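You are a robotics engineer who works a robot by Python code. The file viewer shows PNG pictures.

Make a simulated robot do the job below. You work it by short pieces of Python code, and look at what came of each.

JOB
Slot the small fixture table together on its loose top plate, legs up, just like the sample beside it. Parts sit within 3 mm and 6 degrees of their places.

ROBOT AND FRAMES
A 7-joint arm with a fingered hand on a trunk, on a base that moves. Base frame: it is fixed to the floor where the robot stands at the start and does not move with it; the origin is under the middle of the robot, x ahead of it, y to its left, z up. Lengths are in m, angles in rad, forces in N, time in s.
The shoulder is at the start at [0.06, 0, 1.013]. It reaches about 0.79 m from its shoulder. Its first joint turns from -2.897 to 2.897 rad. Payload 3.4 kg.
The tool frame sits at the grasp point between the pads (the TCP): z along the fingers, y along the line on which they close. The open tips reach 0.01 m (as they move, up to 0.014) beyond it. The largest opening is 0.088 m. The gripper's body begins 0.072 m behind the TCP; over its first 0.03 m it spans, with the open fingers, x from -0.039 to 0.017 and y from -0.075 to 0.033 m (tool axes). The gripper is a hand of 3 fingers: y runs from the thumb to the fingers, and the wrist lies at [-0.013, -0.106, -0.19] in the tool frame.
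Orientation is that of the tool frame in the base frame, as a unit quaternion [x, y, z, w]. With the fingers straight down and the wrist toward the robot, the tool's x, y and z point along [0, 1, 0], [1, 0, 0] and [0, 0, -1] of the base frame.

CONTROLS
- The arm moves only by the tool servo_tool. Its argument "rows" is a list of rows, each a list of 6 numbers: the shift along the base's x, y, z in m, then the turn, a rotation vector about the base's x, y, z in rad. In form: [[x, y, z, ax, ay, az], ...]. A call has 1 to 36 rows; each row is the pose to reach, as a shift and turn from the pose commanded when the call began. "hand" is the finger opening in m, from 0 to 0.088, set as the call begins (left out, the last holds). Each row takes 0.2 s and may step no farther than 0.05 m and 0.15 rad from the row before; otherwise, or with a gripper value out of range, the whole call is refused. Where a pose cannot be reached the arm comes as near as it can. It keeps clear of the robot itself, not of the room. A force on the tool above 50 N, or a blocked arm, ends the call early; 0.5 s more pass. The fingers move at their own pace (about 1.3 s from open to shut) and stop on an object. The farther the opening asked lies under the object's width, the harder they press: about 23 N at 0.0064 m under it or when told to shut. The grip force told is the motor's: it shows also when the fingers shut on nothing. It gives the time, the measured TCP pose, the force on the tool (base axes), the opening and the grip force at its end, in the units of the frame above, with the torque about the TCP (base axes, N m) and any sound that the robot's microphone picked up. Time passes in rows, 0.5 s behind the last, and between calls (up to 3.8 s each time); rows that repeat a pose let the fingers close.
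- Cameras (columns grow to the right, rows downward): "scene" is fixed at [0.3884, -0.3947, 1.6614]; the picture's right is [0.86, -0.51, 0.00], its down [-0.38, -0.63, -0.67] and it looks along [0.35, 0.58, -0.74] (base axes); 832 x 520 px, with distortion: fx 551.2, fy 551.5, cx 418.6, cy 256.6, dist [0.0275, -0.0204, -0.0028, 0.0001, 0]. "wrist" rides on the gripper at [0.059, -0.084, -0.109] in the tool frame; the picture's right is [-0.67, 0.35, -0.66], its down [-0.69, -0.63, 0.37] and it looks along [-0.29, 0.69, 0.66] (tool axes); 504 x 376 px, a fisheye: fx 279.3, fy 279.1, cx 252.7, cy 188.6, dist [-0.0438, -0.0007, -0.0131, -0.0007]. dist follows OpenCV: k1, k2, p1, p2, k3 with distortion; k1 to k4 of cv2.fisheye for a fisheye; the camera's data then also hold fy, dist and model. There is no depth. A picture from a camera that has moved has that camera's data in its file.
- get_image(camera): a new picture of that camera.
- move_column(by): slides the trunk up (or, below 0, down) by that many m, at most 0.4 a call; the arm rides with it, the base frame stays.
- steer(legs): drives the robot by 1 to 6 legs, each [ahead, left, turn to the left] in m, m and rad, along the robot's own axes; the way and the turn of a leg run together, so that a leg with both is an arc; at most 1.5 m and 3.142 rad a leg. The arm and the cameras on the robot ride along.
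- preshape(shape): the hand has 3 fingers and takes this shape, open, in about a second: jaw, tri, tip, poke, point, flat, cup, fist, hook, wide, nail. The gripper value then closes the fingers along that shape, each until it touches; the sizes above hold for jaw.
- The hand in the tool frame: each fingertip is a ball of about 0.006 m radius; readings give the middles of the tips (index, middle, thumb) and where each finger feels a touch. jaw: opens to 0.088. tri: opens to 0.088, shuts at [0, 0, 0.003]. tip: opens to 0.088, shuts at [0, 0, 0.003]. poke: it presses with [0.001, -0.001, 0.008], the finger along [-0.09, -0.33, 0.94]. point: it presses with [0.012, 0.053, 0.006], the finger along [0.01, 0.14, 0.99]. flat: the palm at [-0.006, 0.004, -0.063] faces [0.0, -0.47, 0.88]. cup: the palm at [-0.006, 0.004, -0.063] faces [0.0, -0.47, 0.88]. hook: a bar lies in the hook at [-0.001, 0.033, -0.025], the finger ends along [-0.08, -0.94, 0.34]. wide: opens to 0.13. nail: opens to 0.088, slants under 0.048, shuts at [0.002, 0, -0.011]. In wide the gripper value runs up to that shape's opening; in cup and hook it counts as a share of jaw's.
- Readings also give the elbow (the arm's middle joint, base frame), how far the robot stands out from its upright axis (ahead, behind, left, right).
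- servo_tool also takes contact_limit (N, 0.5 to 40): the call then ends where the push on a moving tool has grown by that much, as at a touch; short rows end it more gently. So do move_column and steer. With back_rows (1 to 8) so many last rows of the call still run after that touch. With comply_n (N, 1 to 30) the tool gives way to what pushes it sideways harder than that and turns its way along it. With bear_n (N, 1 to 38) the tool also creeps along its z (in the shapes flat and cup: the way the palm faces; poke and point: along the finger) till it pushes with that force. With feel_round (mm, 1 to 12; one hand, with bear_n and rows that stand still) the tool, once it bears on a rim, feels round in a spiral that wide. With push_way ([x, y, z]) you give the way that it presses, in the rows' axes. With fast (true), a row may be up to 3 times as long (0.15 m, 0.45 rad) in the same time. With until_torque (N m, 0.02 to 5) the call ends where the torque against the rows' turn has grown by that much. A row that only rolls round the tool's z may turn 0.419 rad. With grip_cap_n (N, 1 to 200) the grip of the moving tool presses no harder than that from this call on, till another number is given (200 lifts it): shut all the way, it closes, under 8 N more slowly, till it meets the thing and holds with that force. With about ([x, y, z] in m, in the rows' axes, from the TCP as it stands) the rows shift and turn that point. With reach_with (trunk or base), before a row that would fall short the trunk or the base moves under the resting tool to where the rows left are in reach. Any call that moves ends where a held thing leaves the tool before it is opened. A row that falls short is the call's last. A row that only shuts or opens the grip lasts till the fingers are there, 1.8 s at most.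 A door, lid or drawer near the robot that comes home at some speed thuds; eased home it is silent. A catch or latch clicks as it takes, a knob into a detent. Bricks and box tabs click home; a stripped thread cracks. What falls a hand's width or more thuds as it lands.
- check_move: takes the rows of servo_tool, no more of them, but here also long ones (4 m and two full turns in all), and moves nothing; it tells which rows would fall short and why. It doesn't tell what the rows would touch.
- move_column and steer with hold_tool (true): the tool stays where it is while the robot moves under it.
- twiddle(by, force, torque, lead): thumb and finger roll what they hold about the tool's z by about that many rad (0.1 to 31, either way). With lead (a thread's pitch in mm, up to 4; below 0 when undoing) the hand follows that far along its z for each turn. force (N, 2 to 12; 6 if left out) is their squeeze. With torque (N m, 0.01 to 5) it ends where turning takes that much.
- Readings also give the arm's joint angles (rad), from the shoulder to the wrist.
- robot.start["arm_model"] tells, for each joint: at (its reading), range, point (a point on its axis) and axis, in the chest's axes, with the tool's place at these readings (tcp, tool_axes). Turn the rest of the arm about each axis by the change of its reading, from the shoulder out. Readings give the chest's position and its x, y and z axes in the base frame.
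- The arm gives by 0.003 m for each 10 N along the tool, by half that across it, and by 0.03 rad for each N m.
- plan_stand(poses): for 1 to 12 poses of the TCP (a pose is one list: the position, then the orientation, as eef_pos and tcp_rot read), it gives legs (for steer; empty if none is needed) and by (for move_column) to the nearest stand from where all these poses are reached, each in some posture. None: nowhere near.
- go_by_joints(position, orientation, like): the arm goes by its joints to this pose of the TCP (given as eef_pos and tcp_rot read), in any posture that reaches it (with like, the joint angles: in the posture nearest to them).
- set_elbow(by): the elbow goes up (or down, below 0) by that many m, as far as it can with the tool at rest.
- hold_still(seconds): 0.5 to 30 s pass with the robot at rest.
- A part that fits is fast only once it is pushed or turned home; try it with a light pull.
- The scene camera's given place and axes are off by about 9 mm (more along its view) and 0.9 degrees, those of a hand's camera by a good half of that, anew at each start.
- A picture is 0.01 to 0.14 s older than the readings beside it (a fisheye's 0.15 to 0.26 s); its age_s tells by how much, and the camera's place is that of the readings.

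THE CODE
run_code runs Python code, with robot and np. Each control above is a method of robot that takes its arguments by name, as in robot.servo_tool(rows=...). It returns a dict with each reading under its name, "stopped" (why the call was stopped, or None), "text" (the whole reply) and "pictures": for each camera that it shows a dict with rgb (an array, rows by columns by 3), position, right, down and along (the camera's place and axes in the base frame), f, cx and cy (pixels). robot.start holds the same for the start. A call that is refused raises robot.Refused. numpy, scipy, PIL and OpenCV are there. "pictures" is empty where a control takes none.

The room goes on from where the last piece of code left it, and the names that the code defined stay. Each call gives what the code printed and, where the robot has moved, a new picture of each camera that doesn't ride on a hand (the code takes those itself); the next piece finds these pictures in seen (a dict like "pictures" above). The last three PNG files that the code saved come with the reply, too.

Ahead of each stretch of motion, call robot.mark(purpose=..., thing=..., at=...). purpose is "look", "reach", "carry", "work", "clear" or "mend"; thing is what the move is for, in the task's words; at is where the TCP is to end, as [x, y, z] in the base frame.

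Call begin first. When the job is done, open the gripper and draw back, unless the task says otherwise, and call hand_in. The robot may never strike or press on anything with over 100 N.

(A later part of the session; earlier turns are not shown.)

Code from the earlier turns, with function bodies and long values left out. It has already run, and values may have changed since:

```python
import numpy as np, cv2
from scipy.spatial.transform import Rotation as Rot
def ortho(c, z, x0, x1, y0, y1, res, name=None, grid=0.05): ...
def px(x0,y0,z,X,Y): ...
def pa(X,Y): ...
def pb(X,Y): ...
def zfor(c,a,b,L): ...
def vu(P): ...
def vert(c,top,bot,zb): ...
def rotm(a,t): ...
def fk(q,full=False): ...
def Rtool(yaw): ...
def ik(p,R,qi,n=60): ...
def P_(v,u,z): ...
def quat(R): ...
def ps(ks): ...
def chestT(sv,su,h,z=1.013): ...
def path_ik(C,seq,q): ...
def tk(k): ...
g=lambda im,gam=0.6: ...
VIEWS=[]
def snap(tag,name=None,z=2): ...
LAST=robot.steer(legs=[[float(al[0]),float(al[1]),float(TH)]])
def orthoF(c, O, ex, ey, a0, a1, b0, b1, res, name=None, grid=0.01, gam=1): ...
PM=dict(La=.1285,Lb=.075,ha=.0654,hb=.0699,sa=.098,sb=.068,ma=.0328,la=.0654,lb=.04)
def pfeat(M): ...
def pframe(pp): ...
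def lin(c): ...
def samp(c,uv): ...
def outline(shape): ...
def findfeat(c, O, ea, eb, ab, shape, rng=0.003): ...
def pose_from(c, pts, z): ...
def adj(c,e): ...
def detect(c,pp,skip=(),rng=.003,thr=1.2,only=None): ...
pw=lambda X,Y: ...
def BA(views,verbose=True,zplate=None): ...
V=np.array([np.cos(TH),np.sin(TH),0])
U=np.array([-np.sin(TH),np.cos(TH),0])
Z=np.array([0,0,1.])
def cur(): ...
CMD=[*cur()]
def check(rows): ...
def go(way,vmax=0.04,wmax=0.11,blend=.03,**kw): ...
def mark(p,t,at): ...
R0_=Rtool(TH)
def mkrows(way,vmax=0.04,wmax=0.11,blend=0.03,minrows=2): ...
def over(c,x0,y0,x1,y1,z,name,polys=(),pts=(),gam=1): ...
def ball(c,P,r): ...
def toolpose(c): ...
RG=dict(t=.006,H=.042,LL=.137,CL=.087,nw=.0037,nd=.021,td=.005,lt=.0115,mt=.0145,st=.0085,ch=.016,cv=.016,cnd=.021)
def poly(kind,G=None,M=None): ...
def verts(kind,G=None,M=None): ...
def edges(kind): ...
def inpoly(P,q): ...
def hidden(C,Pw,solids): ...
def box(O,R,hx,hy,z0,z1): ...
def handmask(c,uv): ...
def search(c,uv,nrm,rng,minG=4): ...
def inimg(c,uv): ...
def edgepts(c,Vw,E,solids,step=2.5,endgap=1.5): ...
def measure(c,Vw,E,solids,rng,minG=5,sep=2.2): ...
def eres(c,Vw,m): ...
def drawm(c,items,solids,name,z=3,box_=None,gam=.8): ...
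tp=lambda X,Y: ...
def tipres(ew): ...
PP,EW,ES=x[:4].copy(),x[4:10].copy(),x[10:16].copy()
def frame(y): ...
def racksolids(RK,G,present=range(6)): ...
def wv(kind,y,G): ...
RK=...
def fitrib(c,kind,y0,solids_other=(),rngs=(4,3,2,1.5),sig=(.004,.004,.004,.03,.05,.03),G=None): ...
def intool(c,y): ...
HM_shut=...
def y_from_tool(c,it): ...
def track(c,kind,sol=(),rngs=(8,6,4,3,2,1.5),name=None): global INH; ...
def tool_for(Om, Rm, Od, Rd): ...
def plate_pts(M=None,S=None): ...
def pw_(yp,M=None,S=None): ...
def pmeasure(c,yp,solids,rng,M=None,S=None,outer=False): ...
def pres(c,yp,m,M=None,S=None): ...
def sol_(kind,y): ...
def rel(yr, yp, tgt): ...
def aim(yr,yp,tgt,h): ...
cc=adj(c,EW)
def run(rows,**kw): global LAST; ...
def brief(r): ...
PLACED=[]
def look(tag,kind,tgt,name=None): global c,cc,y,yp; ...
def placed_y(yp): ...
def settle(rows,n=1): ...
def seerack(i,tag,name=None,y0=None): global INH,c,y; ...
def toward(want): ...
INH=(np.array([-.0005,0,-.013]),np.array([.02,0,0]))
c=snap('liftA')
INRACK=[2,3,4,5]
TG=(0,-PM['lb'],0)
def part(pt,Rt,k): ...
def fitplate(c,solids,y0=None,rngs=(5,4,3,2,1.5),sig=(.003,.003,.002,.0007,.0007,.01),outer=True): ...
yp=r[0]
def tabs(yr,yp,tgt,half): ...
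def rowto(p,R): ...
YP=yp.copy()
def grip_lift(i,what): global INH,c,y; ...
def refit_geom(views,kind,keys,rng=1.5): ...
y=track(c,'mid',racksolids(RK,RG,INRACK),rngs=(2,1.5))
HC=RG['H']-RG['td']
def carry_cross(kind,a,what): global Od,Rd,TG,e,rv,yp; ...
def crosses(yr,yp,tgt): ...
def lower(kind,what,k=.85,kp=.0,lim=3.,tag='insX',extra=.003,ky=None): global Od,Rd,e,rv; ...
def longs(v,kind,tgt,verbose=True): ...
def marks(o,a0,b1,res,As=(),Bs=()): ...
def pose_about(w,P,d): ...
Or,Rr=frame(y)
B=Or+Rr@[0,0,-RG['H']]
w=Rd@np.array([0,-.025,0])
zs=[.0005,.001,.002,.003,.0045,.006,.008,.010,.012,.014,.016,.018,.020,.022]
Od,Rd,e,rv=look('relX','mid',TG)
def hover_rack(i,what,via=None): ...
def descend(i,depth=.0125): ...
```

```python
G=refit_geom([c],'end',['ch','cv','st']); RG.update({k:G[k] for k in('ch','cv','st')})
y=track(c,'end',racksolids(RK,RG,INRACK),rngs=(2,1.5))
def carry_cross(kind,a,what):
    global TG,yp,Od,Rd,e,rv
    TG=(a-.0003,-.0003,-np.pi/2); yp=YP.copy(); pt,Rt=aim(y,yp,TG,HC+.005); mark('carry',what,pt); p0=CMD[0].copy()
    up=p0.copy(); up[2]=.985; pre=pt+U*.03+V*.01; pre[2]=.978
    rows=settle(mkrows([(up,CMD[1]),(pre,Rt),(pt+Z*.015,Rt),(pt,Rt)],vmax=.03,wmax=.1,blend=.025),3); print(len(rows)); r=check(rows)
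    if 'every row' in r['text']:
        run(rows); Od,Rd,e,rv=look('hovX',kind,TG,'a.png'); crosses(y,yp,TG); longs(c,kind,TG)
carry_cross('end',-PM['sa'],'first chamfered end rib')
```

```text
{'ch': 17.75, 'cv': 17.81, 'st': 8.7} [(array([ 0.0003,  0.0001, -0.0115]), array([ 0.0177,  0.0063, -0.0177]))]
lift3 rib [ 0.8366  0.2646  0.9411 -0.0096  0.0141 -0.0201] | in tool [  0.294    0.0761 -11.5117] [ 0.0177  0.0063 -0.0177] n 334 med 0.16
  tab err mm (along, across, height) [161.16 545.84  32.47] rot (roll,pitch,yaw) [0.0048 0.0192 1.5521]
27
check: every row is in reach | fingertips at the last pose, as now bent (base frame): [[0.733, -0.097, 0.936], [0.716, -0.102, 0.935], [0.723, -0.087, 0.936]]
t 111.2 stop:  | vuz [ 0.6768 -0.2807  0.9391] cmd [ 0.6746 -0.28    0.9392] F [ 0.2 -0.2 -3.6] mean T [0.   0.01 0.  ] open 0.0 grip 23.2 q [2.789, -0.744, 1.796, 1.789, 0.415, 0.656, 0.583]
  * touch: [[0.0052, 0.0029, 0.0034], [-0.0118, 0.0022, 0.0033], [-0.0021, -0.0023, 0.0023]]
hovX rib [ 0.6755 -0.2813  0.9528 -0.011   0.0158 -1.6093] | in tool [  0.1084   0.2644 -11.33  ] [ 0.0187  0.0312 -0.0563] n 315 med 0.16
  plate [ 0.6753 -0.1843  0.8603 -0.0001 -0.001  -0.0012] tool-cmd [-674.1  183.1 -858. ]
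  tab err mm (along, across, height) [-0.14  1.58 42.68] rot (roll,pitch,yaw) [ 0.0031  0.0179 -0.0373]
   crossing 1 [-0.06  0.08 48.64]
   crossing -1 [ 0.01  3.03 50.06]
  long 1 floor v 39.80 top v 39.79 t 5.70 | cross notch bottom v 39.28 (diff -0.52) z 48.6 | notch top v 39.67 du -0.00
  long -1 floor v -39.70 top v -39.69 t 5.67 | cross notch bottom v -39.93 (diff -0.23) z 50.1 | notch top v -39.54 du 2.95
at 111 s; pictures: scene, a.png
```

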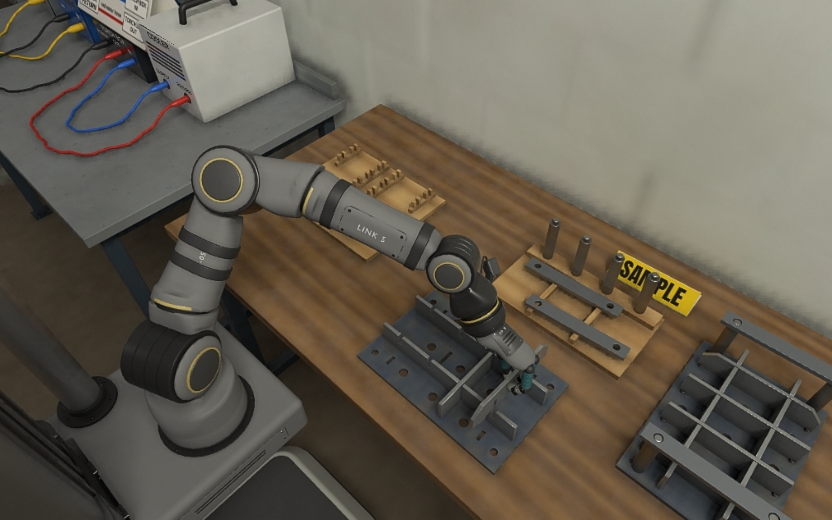

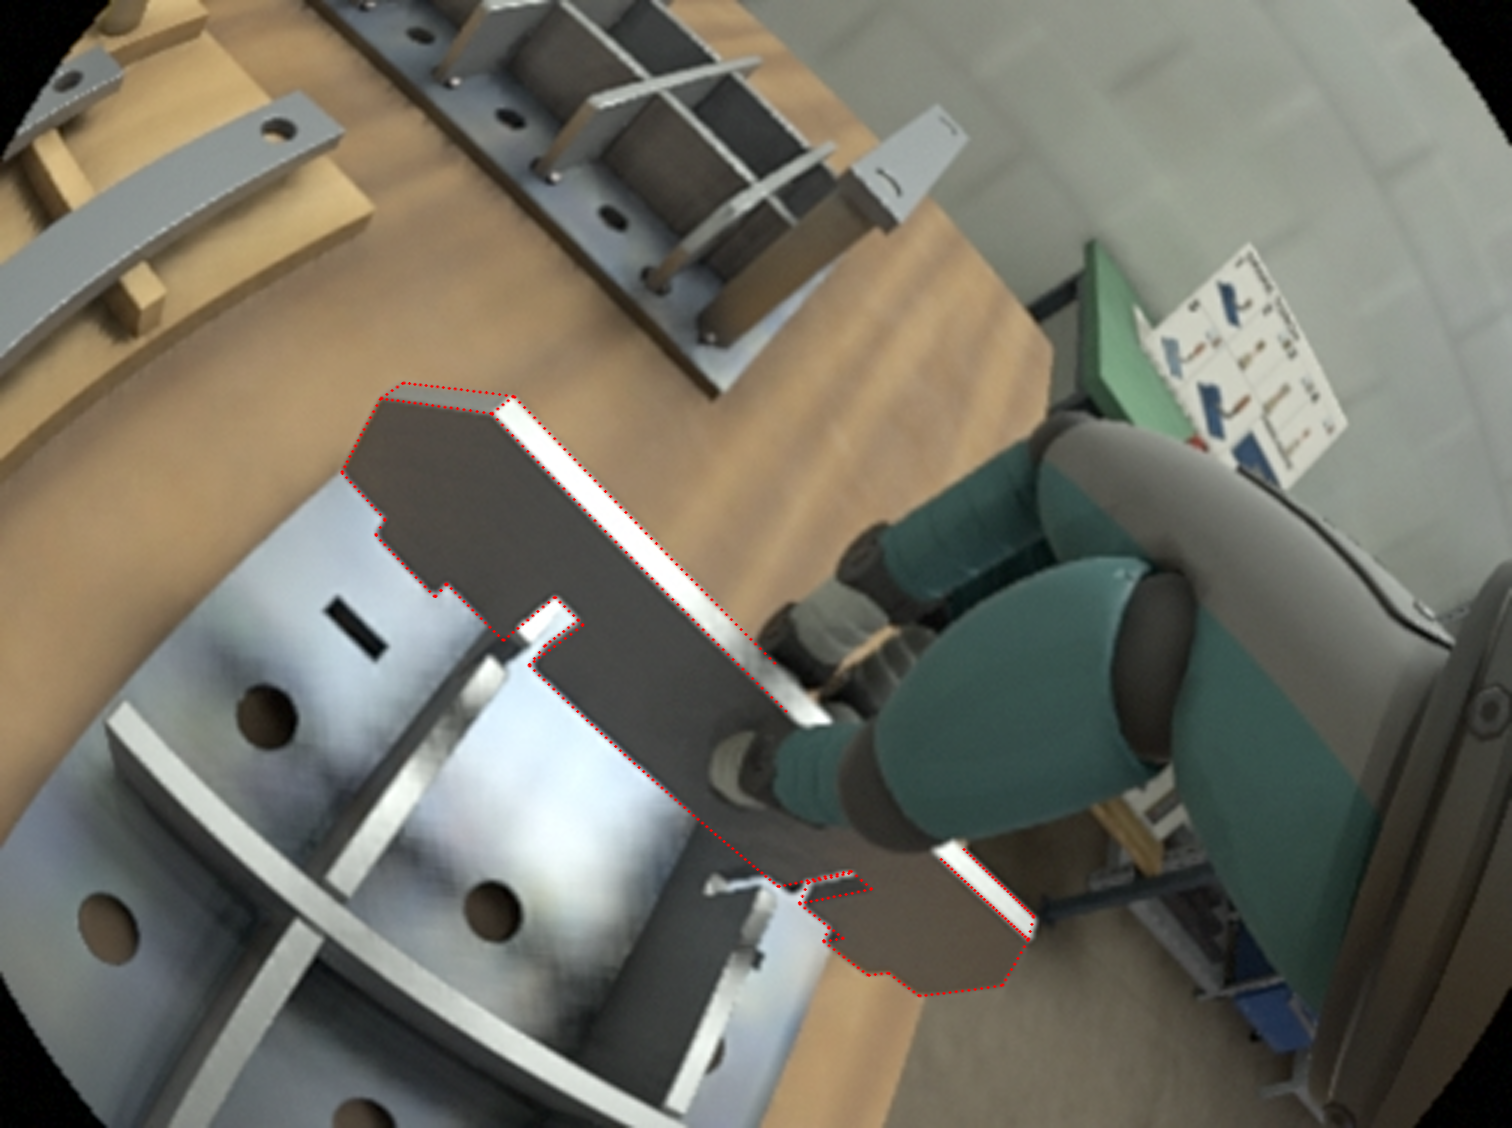

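```python
def stage1(kind,what,hb=.0235,k=.9,lim=3.5):
    global Od,Rd,e,rv
    Od,Rd,e,rv=rel(y,yp,TG); w=Rd@(-rv*[.5,.8,k]); Or,Rr=frame(y); B=Or+Rr@[0,0,-RG['H']]; eb=Rd.T@(B-Od); d=-Rd[:,:2]@eb[:2]*k; D=eb[2]-hb; gap=eb[2]-RG['H']
    mark('work',what,CMD[0]+d-Z*eb[2])
    rows=[pose_about(w*f,B,d*f-Z*z) for f,z in((.5,gap*.15),(1,gap*.3),(1,gap*.45),(1,gap*.7))]
    rows+=[pose_about(w,B,d-Z*z) for z in np.linspace(gap*.7,D,7)[1:]]
    run(settle(np.array(rows),3),contact_limit=lim)
    Od,Rd,e,rv=look('st1',kind,TG,'a.png'); crosses(y,yp,TG); longs(c,kind,TG)
TG=(TG[0],0.00005,TG[2])
stage1('end','first chamfered end rib')
```

```text
tab err mm (along, across, height) [-0.49  1.58 42.68] rot (roll,pitch,yaw) [ 0.0031  0.0179 -0.0373]
t 114.0 stop:  | vuz [ 0.6748 -0.2815  0.9134] cmd [ 0.6745 -0.2814  0.9133] F [ 0.7 -0.1 -3.4] mean T [-0.01 -0.02 -0.02] open 0.0 grip 22.8 q [2.824, -0.74, 1.864, 1.843, 0.452, 0.553, 0.539]
  * touch: [[0.0046, 0.0027, 0.0025], [-0.0109, 0.0034, 0.0038], [-0.0016, -0.0038, 0.0033]]
st1 rib [ 0.6739 -0.2824  0.9247  0.0103 -0.0029 -1.5666] | in tool [  0.1625   0.3442 -11.2223] [ 0.0199  0.02   -0.0472] n 287 med 0.16
  plate [ 0.6747 -0.1846  0.858  -0.     -0.0012 -0.0009] tool-cmd [-675.   183.8 -857.9]
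  tab err mm (along, across, height) [-0.3   0.89 16.86] rot (roll,pitch,yaw) [ 0.0047 -0.0072  0.005 ]
   crossing 1 [-0.35  1.06 23.82]
   crossing -1 [-0.35  0.66 23.25]
  long 1 floor v 39.66 top v 39.51 t 5.69 | cross notch bottom v 39.33 (diff -0.33) z 23.8 | notch top v 39.17 du 0.95
  long -1 floor v -39.78 top v -40.00 t 5.76 | cross notch bottom v -39.94 (diff -0.16) z 23.2 | notch top v -40.10 du 0.55
at 114 s; pictures: scene, a.png
```

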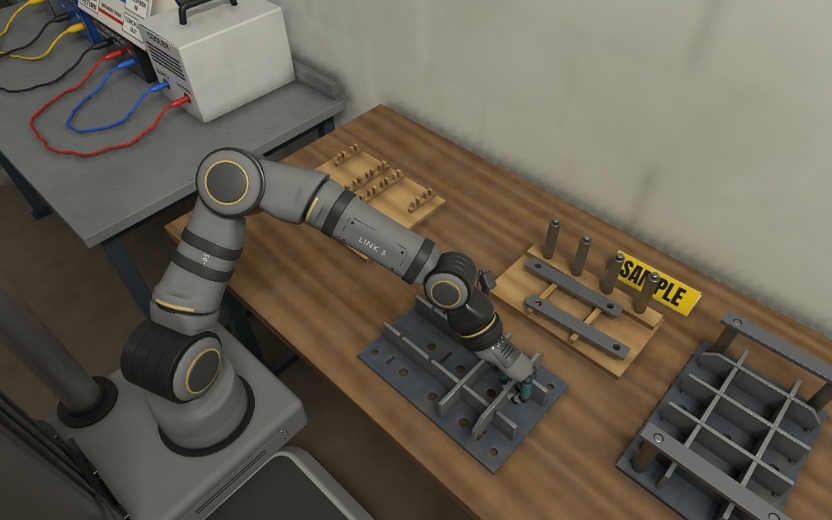

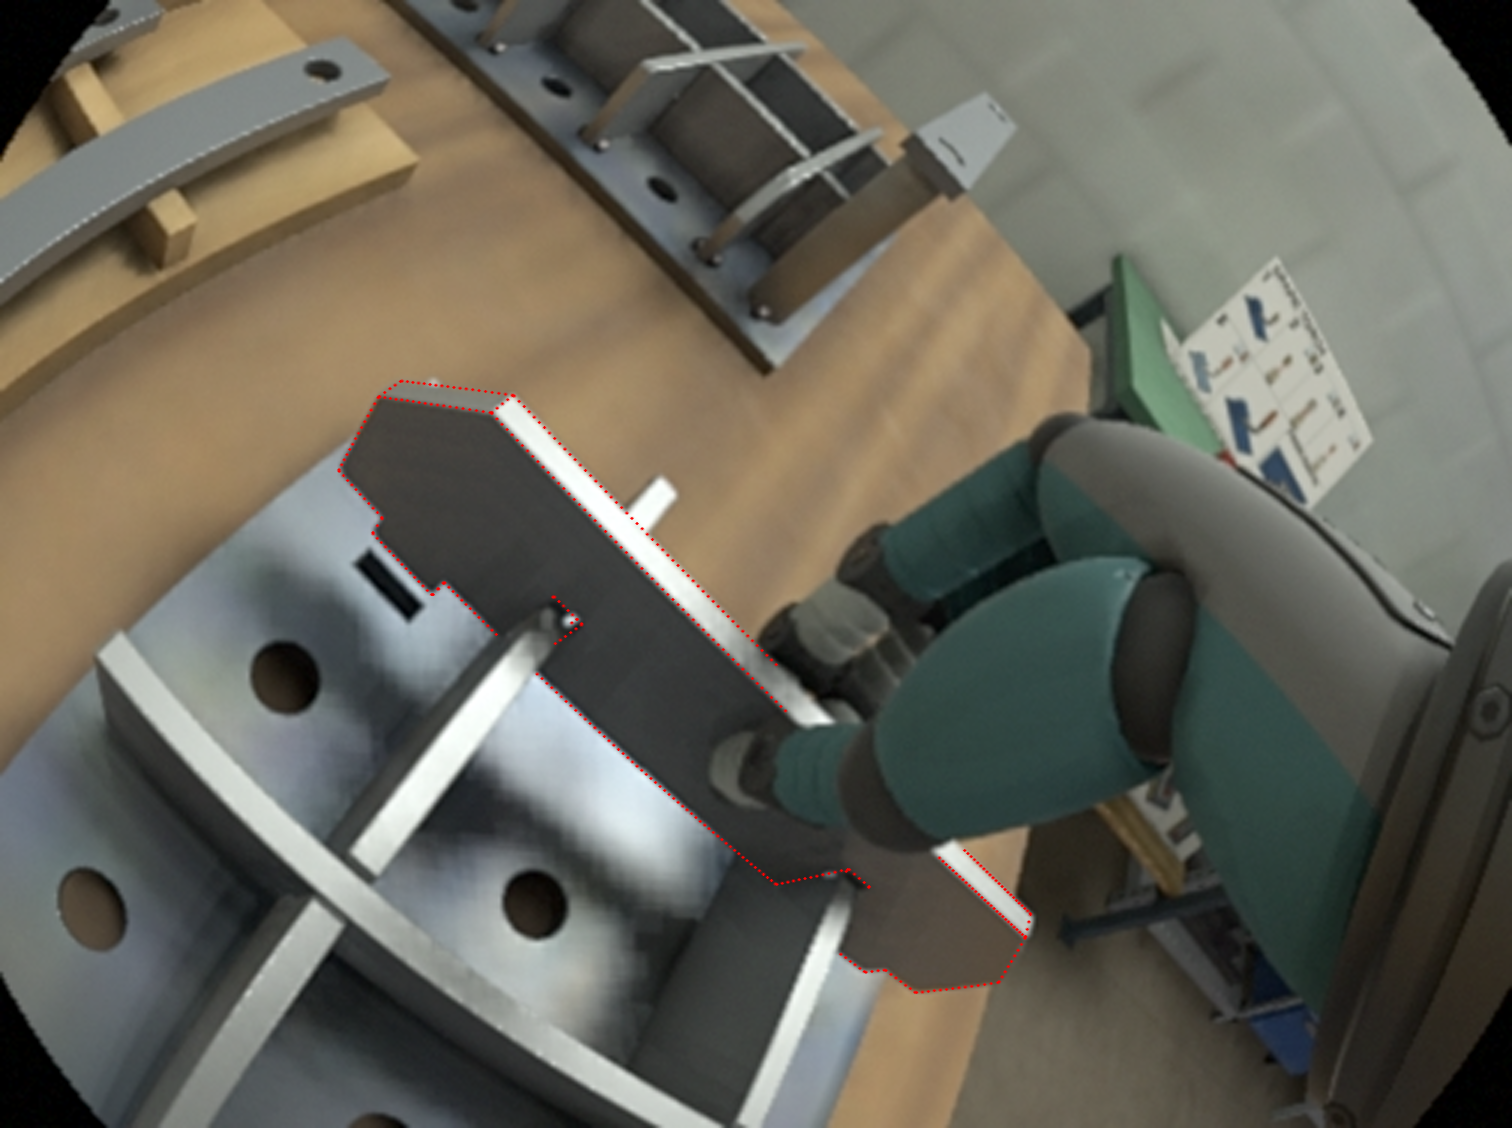

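```python
def stage2(kind,what,k=.9,lim=4.5,dv=0,du=0):
    global Od,Rd,e,rv
    Od,Rd,e,rv=rel(y,yp,TG); w=Rd@(-rv*[0,.6,.8]); Or,Rr=frame(y); B=Or+Rr@[0,0,-RG['H']]; eb=Rd.T@(B-Od); d=-Rd[:,:2]@eb[:2]*k+V*dv+U*du; D=eb[2]+.003
    zs=[0,0,.0007,.0015,.0025,.0035,.005,.0065]; zs+=list(np.arange(.0085,D+.002,.002))
    run([pose_about(w,B,d-Z*z) for z in zs],contact_limit=lim)
    Od,Rd,e,rv=look('st2',kind,TG,'a.png'); crosses(y,yp,TG); longs(c,kind,TG)
stage2('end','first chamfered end rib')
```

```text
tab err mm (along, across, height) [-0.3   0.89 16.86] rot (roll,pitch,yaw) [ 0.0047 -0.0072  0.005 ]
t 116.2 stop: stopped in row 8: the force on the tool changed by as much as was aske | vuz [ 0.677  -0.2822  0.912 ] cmd [ 0.6749 -0.2822  0.912 ] F [ 1.  -0.1 -1.8]  T [ 0.03  0.   -0.04] open 0.0 grip 22.9 q [2.831, -0.749, 1.873, 1.838, 0.457, 0.552, 0.543]
  * touch: [[0.0044, 0.0022, 0.0027], [-0.0111, 0.0026, 0.0031], [-0.0026, -0.0032, 0.0026]]
st2 rib [ 0.6782 -0.2805  0.9222 -0.0246  0.0335 -1.5504] | in tool [  2.3822  -1.2326 -10.2442] [ 0.0212  0.0649 -0.0293] n 182 med 0.35
  plate [ 0.675  -0.1841  0.8587  0.0001 -0.0011 -0.0008] tool-cmd [-673.7  184.2 -858.8]
  tab err mm (along, across, height) [ 1.37  2.24 13.75] rot (roll,pitch,yaw) [0.0056 0.0382 0.021 ]
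   crossing 1 [ 1.58  3.04 18.91]
   crossing -1 [ 1.66  1.37 21.93]
  long 1 floor v 39.24 top v 39.08 t 5.71 | cross notch bottom v 41.27 (diff 2.03) z 18.9 | notch top v 42.11 du 2.93
  long -1 floor v -39.64 top v -39.65 t 5.80 | cross notch bottom v -37.93 (diff 1.72) z 21.9 | notch top v -37.09 du 1.26
at 116 s; pictures: scene, a.png
```

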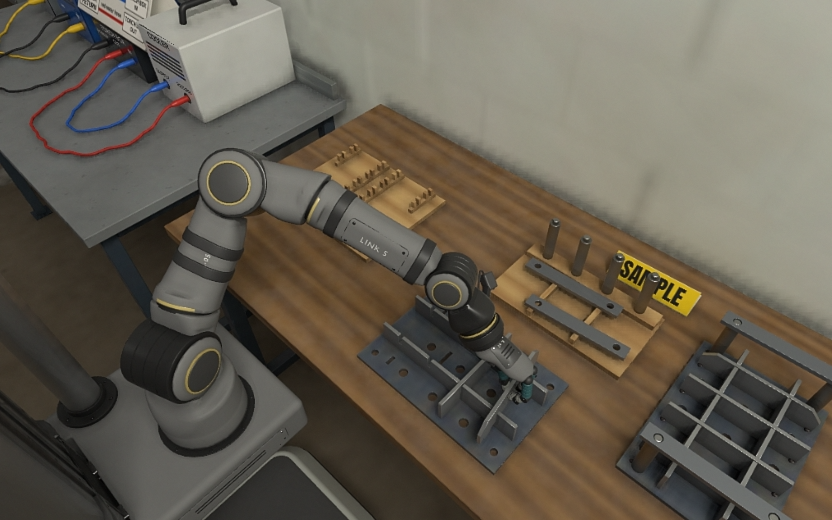

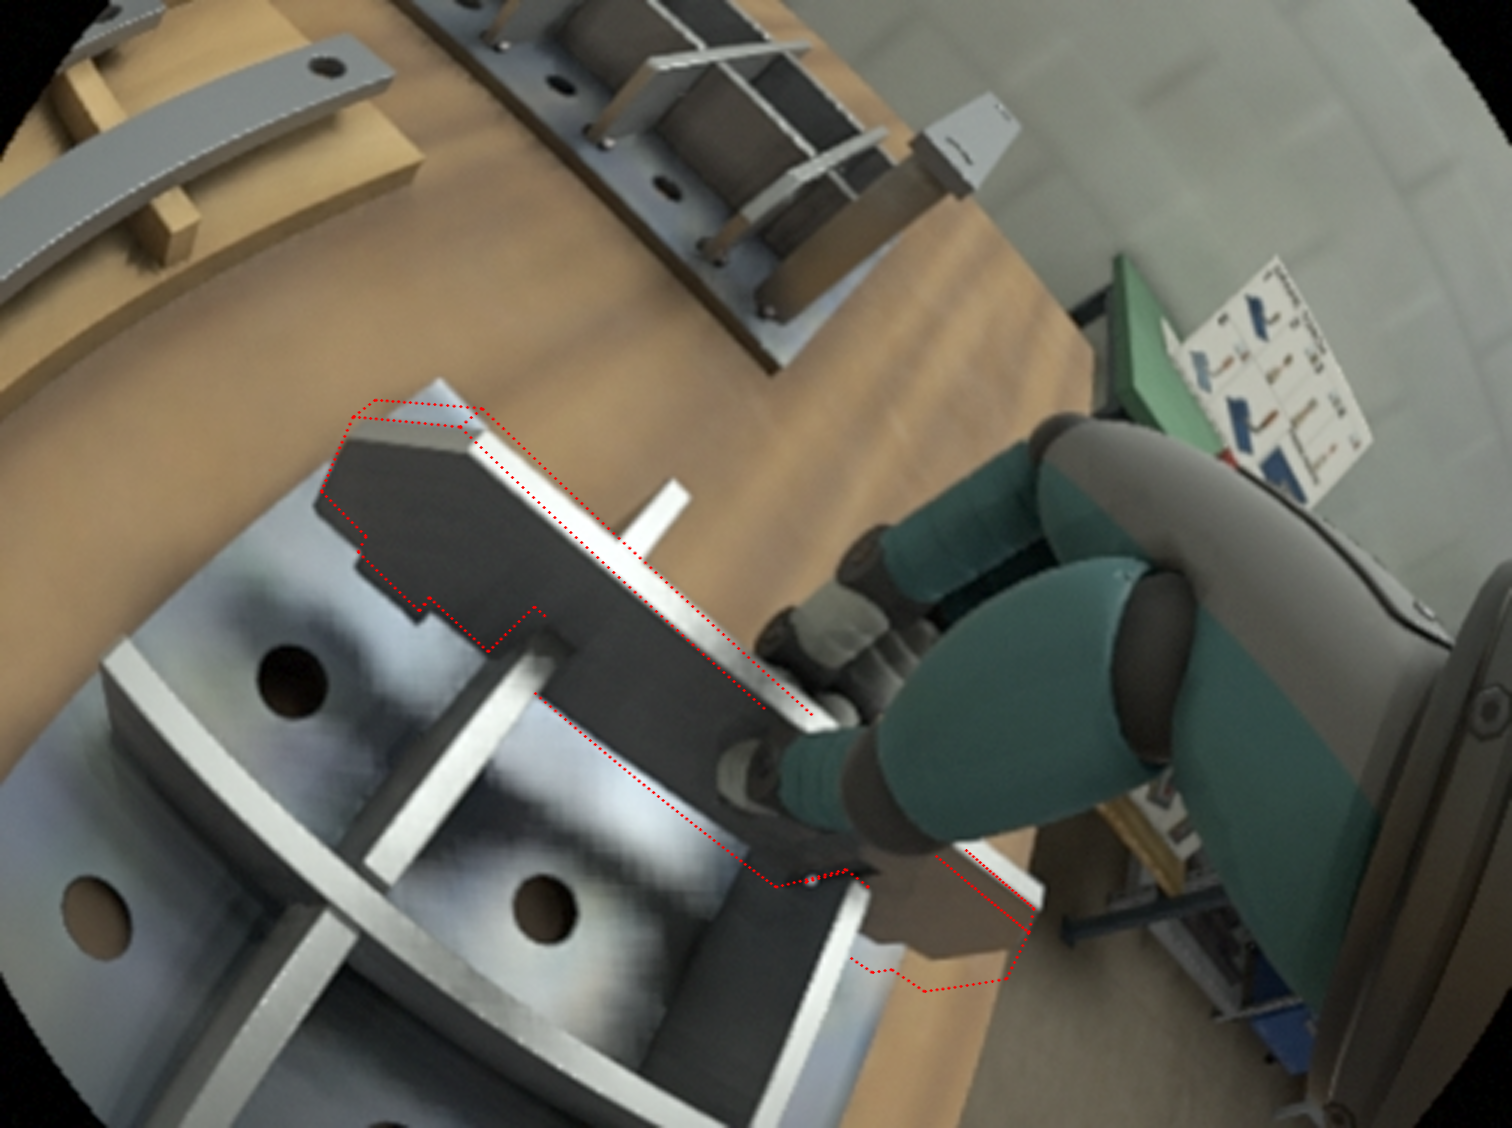

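```python
def score(cc,kind,y,sol):
    I,T,uv,n=edgepts(cc,wv(kind,y,RG),edges(kind),list(sol)+[sol_(kind,y)]); off,Gm=search(cc,uv,n,1.); return float(np.mean(np.minimum(Gm,15)/15*(np.abs(off)<.8)))
def track(c,kind,sol=(),rngs=(6,4,3,2,1.5),name=None):
    global INH
    c['mask']=HM_shut; cc=adj(c,EW); best=None
    for dp,dy in[(0,0),(.06,0),(-.06,0),(0,.04),(0,-.04),(.12,0),(-.12,0)]:
        D=Rot.from_rotvec([0,dp,dy]); F_=np.diag([1,-1,-1.]); piv=np.array([0,0,.003]); it=(piv+F_@D.as_matrix()@F_@(INH[0]-piv),(D*Rot.from_rotvec(INH[1])).as_rotvec())
        yy,sd,n,med=fitrib(cc,kind,y_from_tool(c,it),sol,rngs=rngs); s=score(cc,kind,yy,sol)
        if best is None or s>best[0]+.01: best=(s,yy,n,med)
        if best[0]>.7 and best[3]<.2: break
    s,y,n,med=best; INH=intool(c,y); c['y']=y; c['inh']=INH
    print(c['tag'],'rib',y,'| in tool',INH[0]*1000,INH[1],'n',n,'med %.2f score %.2f'%(med,s))
    if name: drawm(cc,[(wv(kind,y,RG),edges(kind))],list(sol)+[(poly(kind),RG['t'],*frame(y))],name,3)
    return y
INH=VIEWS[-2]['inh']; others=[sol_(k,yy) for k,yy in placed_y(yp)]
y=track(c,'end',others,name='a.png'); yp=fitplate(cc,others+[sol_('end',y)],yp)[0]; c['yp']=yp; crosses(y,yp,TG); rel(y,yp,TG); longs(c,'end',TG)
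```

```text
st2 rib [ 0.6752 -0.2806  0.9249 -0.0022 -0.0139 -1.4497] | in tool [ -0.4929  -1.2813 -13.0204] [0.0054 0.0199 0.0714] n 258 med 0.19 score 0.77
   crossing 1 [ 0.31  6.31 23.27]
   crossing -1 [ 0.89 -3.31 22.81]
  tab err mm (along, across, height) [ 0.65  1.44 16.37] rot (roll,pitch,yaw) [-0.0104 -0.0064  0.1216]
  long 1 floor v 39.22 top v 39.06 t 5.71 | cross notch bottom v 39.99 (diff 0.77) z 23.3 | notch top v 39.84 du 6.53
  long -1 floor v -39.64 top v -39.64 t 5.79 | cross notch bottom v -38.69 (diff 0.95) z 22.8 | notch top v -38.85 du -3.09
at 116 s; pictures: a.png
```

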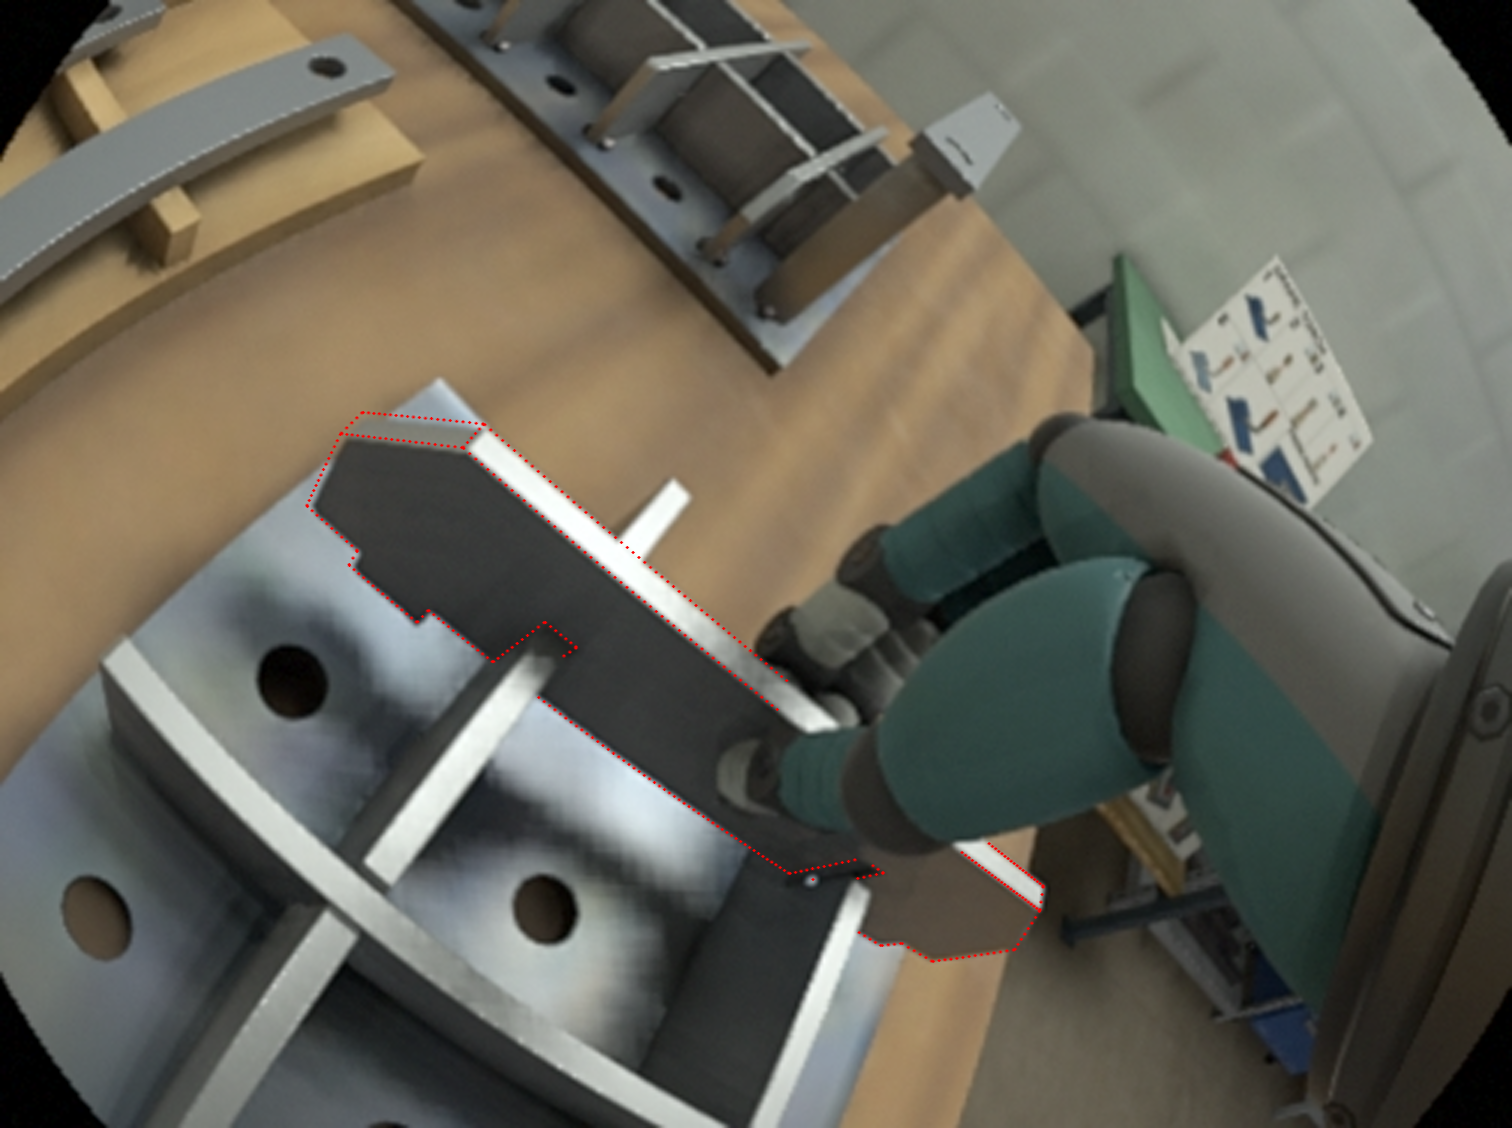

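```python
def track(c,kind,sol=(),rngs=(6,4,3,2,1.5),name=None,verbose=False):
    global INH
    c['mask']=HM_shut; cc=adj(c,EW); best=None
    for dp,dy in[(0,0),(.05,0),(-.05,0),(.1,0),(-.1,0),(0,.04),(0,-.04),(.14,0),(-.14,0)]:
        D=Rot.from_rotvec([0,dp,dy]); F_=np.diag([1,-1,-1.]); piv=np.array([0,0,.003]); it=(piv+F_@D.as_matrix()@F_@(INH[0]-piv),(D*Rot.from_rotvec(INH[1])).as_rotvec())
        yy,sd,n,med=fitrib(cc,kind,y_from_tool(c,it),sol,rngs=rngs); s=score(cc,kind,yy,sol)
        if verbose: print(dp,dy,intool(c,yy),'%.2f %.2f'%(s,med))
        if best is None or s>best[0]+.01: best=(s,yy,n,med)
        if best[0]>.86 and not verbose: break
    s,y,n,med=best; INH=intool(c,y); c['y']=y; c['inh']=INH
    print(c['tag'],'rib',y,'| in tool',INH[0]*1000,INH[1],'n',n,'med %.2f score %.2f'%(med,s))
    if name: drawm(cc,[(wv(kind,y,RG),edges(kind))],list(sol)+[(poly(kind),RG['t'],*frame(y))],name,3)
    return y
INH=VIEWS[-2]['inh']
y=track(c,'end',others,name='a.png',verbose=True); yp=fitplate(cc,others+[sol_('end',y)],yp)[0]; c['yp']=yp; crosses(y,yp,TG); rel(y,yp,TG); longs(c,'end',TG)
```

```text
0 0 (array([-0.0005, -0.0012, -0.0115]), array([0.0338, 0.0112, 0.0017])) 0.35 0.32
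0.05 0 (array([ 0.0025, -0.0011, -0.0101]), array([ 0.0209,  0.0659, -0.029 ])) 0.38 0.33
-0.05 0 (array([-0.0004,  0.0005, -0.0126]), array([ 0.0828, -0.0026, -0.0235])) 0.29 0.29
0.1 0 (array([-0.0013, -0.0005, -0.012 ]), array([0.0104, 0.0231, 0.07  ])) 0.93 0.17
-0.1 0 (array([-0.0014,  0.0008, -0.0133]), array([ 0.099 , -0.0234, -0.0151])) 0.30 0.34
0 0.04 (array([ 0.0025, -0.0011, -0.0101]), array([ 0.0212,  0.0649, -0.0286])) 0.39 0.36
0 -0.04 (array([ 0.0001, -0.0015, -0.012 ]), array([ 0.0297,  0.0125, -0.0221])) 0.32 0.30
0.14 0 (array([-0.0013, -0.0005, -0.012 ]), array([0.0104, 0.0231, 0.07  ])) 0.93 0.17
-0.14 0 (array([-0.0067, -0.0014, -0.0089]), array([-0.0283, -0.1891, -0.0059])) 0.21 0.28
st2 rib [ 0.6745 -0.2815  0.9238 -0.0009 -0.0075 -1.4512] | in tool [ -1.298   -0.4523 -12.0135] [0.0104 0.0231 0.07  ] n 283 med 0.17 score 0.93
   crossing 1 [-0.58  5.58 22.13]
   crossing -1 [-0.   -3.93 21.91]
  tab err mm (along, across, height) [-0.27  0.79 15.35] rot (roll,pitch,yaw) [-0.0054 -0.0031  0.1202]
  long 1 floor v 39.22 top v 39.06 t 5.71 | cross notch bottom v 39.11 (diff -0.11) z 22.1 | notch top v 39.04 du 5.69
  long -1 floor v -39.64 top v -39.64 t 5.79 | cross notch bottom v -39.59 (diff 0.05) z 21.9 | notch top v -39.67 du -3.81
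at 116 s; pictures: a.png
```

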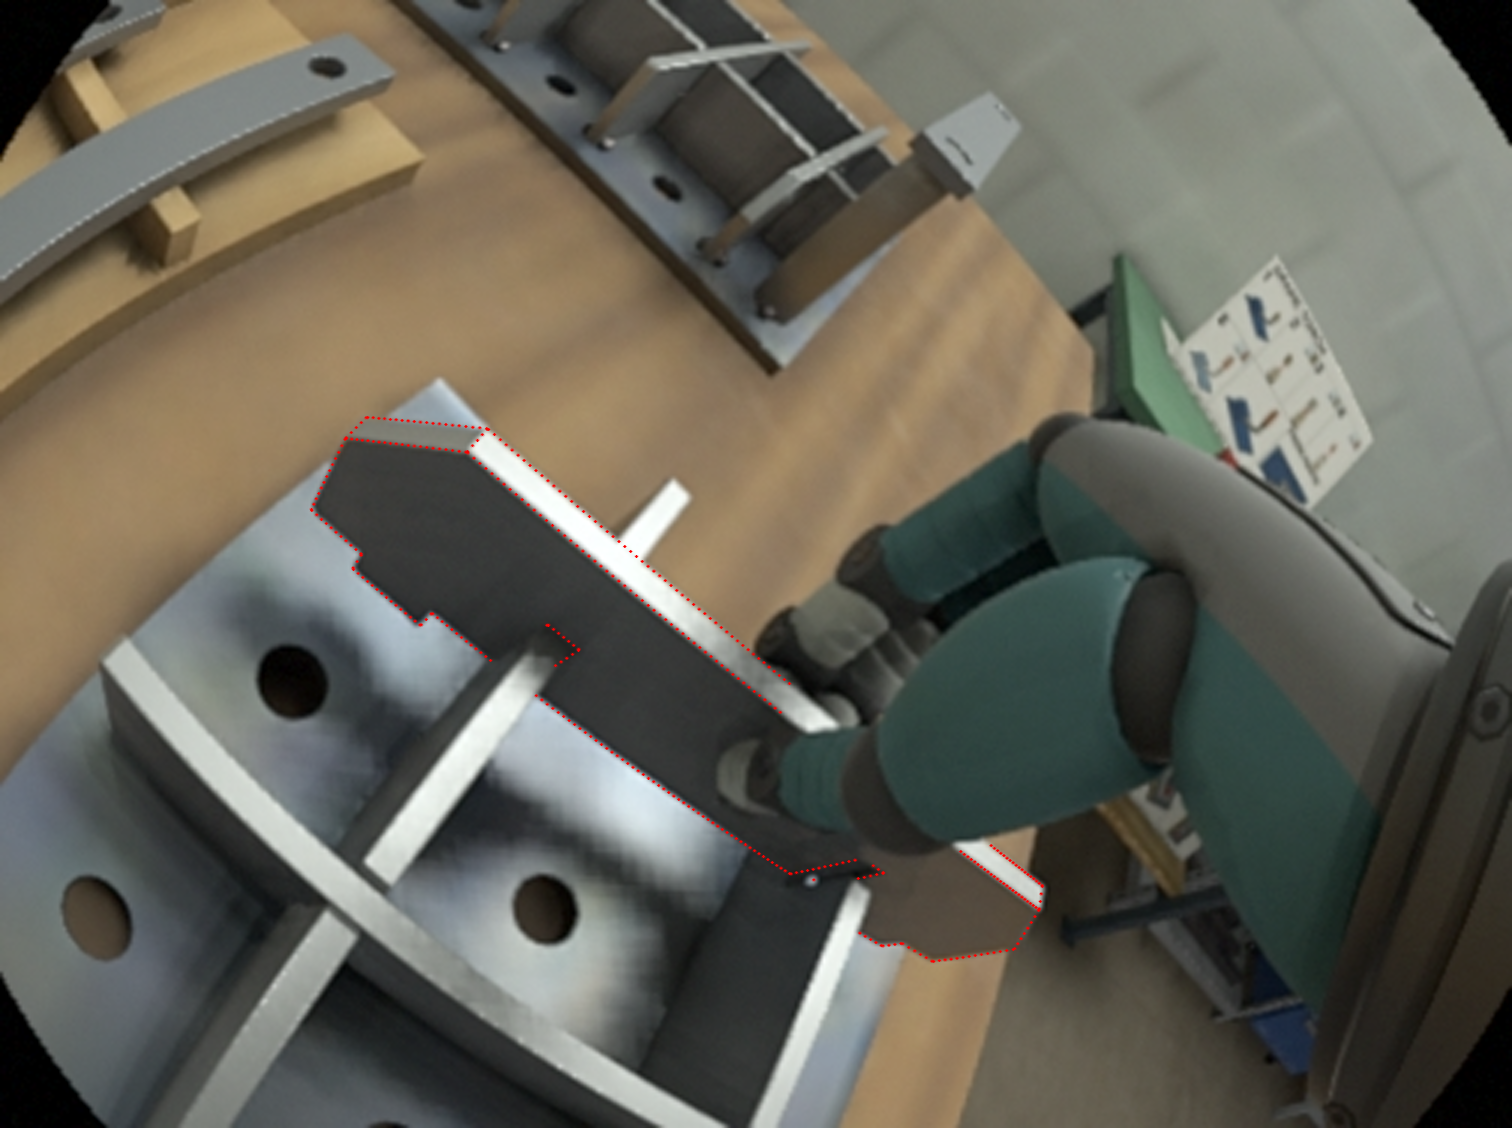

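```python
Od,Rd,e,rv=rel(y,yp,TG); Or,Rr=frame(y); B=Or+Rr@[0,0,-RG['H']]; w=-Z*.09; d=-U*.0006+Z*.0012
mark('mend','first chamfered end rib',CMD[0]-Z*.022)
run([[0,0,.0012,0,0,0]]+[pose_about(w*f,B,d) for f in(.25,.5,.75,1,1,1,1)])
Od,Rd,e,rv=look('adjE','end',TG); crosses(y,yp,TG); longs(c,'end',TG); print([v['tips'] for v in VIEWS[-4:]])
```

```text
tab err mm (along, across, height) [-0.27  0.79 15.35] rot (roll,pitch,yaw) [-0.0054 -0.0031  0.1202]
t 118.1 stop:  | vuz [ 0.6757 -0.2819  0.9114] cmd [ 0.6749 -0.2828  0.9132] F [ 0.   0.1 -3.6] mean T [ 0.01  0.02 -0.02] open 0.0 grip 23.0 q [2.815, -0.82, 1.836, 1.803, 0.464, 0.621, 0.642]
  * touch: [[0.0042, 0.0022, 0.003], [-0.0083, 0.0032, 0.0045], [-0.0018, -0.0027, 0.0027]]
adjE rib [ 0.6757 -0.2822  0.9233 -0.0086  0.0025 -1.4825] | in tool [ -0.2623   0.0191 -10.9871] [0.0172 0.0254 0.1277] n 266 med 0.15 score 0.88
  plate [ 0.6755 -0.1841  0.859  -0.     -0.0011  0.    ] tool-cmd [-674.2  184.4 -860. ]
  tab err mm (along, across, height) [-0.21  0.05 14.41] rot (roll,pitch,yaw) [-0.0038  0.0082  0.0883]
   crossing 1 [-0.32  3.57 20.74]
   crossing -1 [-0.   -3.42 21.41]
  long 1 floor v 39.41 top v 39.45 t 5.70 | cross notch bottom v 39.37 (diff -0.04) z 20.7 | notch top v 39.55 du 3.66
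  long -1 floor v -39.59 top v -39.59 t 5.86 | cross notch bottom v -39.59 (diff 0.00) z 21.4 | notch top v -39.41 du -3.33
[[[0.0048, 0.0062, 0.003], [-0.0118, 0.0067, 0.0032], [-0.0011, -0.0046, 0.0028]], [[0.0032, 0.0057, 0.0034], [-0.0111, 0.0061, 0.0034], [-0.0016, -0.0057, 0.0029]], [[0.0047, 0.0055, 0.0025], [-0.0105, 0.0069, 0.0043], [-0.0035, -0.0072, 0.0029]], [[0.0046, 0.0049, 0.0028], [-0.0082, 0.0066, 0.0038], [-0.0012, -0.0069, 0.0035]]]
at 118 s; pictures: scene
```

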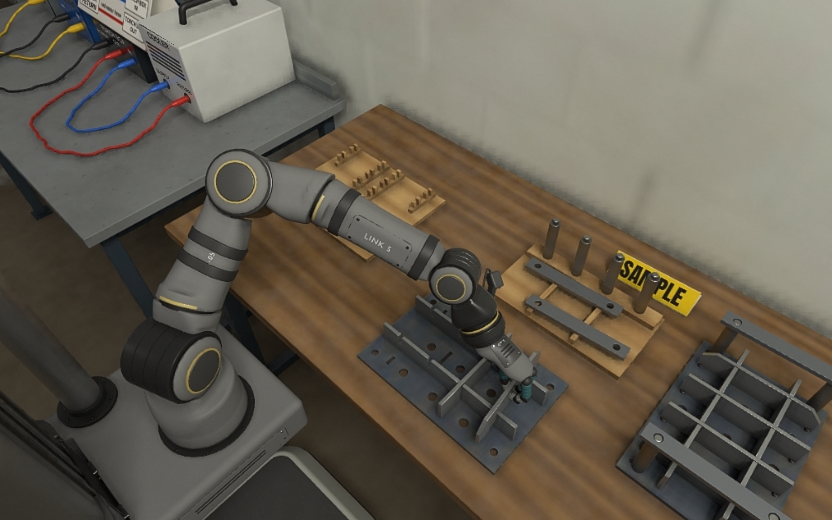

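```python
Od,Rd,e,rv=rel(y,yp,TG); Or,Rr=frame(y); B=Or+Rr@[0,0,-RG['H']]; w=-Z*.095
run([pose_about(w*f,B,-Z*z) for f,z in((.2,0),(.4,0),(.6,.0003),(.8,.0007),(1,.0012),(1,.0018),(1,.0018),(1,.0018))])
Od,Rd,e,rv=look('adjE2','end',TG); crosses(y,yp,TG); longs(c,'end',TG); print(c['tips'])
```

```text
tab err mm (along, across, height) [-0.21  0.05 14.41] rot (roll,pitch,yaw) [-0.0038  0.0082  0.0883]
t 119.8 stop:  | vuz [ 0.6756 -0.2824  0.9111] cmd [ 0.6749 -0.2827  0.9114] F [ 0.1 -0.4 -2.2] mean T [0.02 0.01 0.01] open 0.0 grip 23.1 q [2.815, -0.888, 1.81, 1.763, 0.473, 0.698, 0.747]
  * touch: [[0.0032, 0.0018, 0.0029], [-0.0081, 0.0044, 0.0039], [-0.0008, -0.0028, 0.0032]]
adjE2 rib [ 0.6756 -0.2826  0.9227 -0.0214  0.0064 -1.6035] | in tool [  0.4344  -0.3279 -11.3858] [0.0121 0.0352 0.1085] n 276 med 0.17 score 0.92
  plate [ 0.6757 -0.1847  0.8589 -0.     -0.0011 -0.0065] tool-cmd [-674.6  184.3 -859. ]
  tab err mm (along, across, height) [-0.44  0.01 14.02] rot (roll,pitch,yaw) [-0.0096  0.0188 -0.0262]
   crossing 1 [-0.33 -0.97 19.95]
   crossing -1 [-0.29  1.12 21.43]
  long 1 floor v 39.41 top v 39.47 t 5.64 | cross notch bottom v 39.36 (diff -0.05) z 20.0 | notch top v 39.77 du -0.76
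  long -1 floor v -39.63 top v -39.65 t 5.88 | cross notch bottom v -39.88 (diff -0.24) z 21.4 | notch top v -39.46 du 1.32
[[0.0046, 0.0049, 0.0028], [-0.0082, 0.0066, 0.0038], [-0.0013, -0.0069, 0.0026]]
at 120 s; pictures: scene
```

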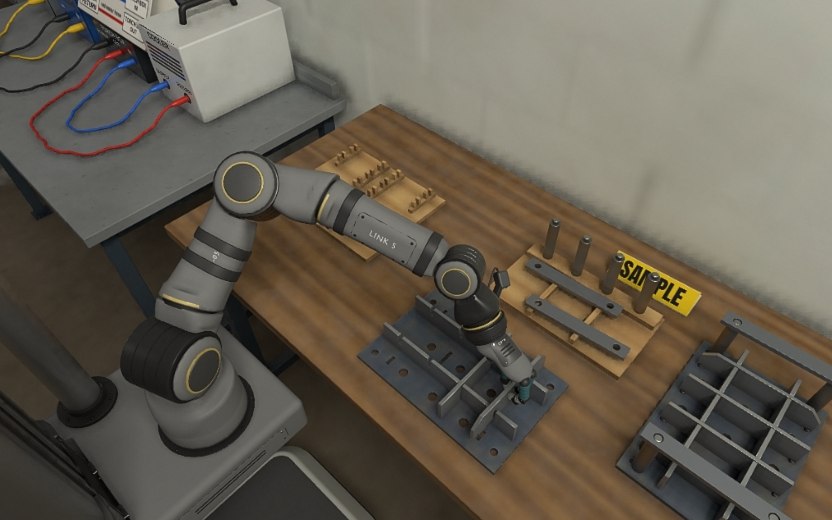

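```python
Od,Rd,e,rv=rel(y,yp,TG); Or,Rr=frame(y); B=Or+Rr@[0,0,-RG['H']]; w=Z*.026; d=V*.0002
rows=[pose_about(w*f,B,d*f-Z*z) for f,z in((.35,0),(.7,0),(1,0),(1,.0005),(1,.001),(1,.002),(1,.003),(1,.0045))]+[pose_about(w,B,d-Z*z) for z in np.arange(.006,.0245,.002)]
run(rows,contact_limit=4.5)
Od,Rd,e,rv=look('insE','end',TG,'a.png'); crosses(y,yp,TG); longs(c,'end',TG); print(c['tips'])
```

```text
tab err mm (along, across, height) [-0.44  0.01 14.02] rot (roll,pitch,yaw) [-0.0096  0.0188 -0.0262]
t 122.1 stop: stopped in row 9: the force on the tool changed by as much as was aske | vuz [ 0.6765 -0.281   0.9095] cmd [ 0.6751 -0.2827  0.9095] F [ 0.9 -1.1 -1.8]  T [0.03 0.02 0.15] open 0.0 grip 22.8 q [2.813, -0.873, 1.819, 1.775, 0.473, 0.674, 0.717]
  * touch: [[0.0045, 0.0022, 0.0032], [-0.0128, 0.0028, 0.0034], [-0.0002, -0.004, 0.0032]]
insE rib [ 0.6768 -0.281   0.9215 -0.0633  0.0267 -1.6218] | in tool [  1.3359  -0.9295 -11.4553] [-0.0044  0.0738  0.0588] n 271 med 0.15 score 0.92
  plate [ 0.6748 -0.1844  0.859  -0.     -0.0011 -0.0007] tool-cmd [-674.1  185.1 -858.4]
  tab err mm (along, across, height) [-0.76  0.72 12.8 ] rot (roll,pitch,yaw) [-0.0232  0.058  -0.0509]
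   crossing 1 [-0.49 -1.18 17.18]
   crossing -1 [-0.26  2.91 21.73]
  long 1 floor v 39.37 top v 39.42 t 5.65 | cross notch bottom v 39.19 (diff -0.18) z 17.2 | notch top v 40.48 du -0.70
  long -1 floor v -39.67 top v -39.13 t 5.85 | cross notch bottom v -39.84 (diff -0.18) z 21.7 | notch top v -38.55 du 3.38
[[0.0046, 0.0049, 0.0028], [-0.0129, 0.0054, 0.0024], [0.0005, -0.0069, 0.0031]]
at 122 s; pictures: scene, a.png
```

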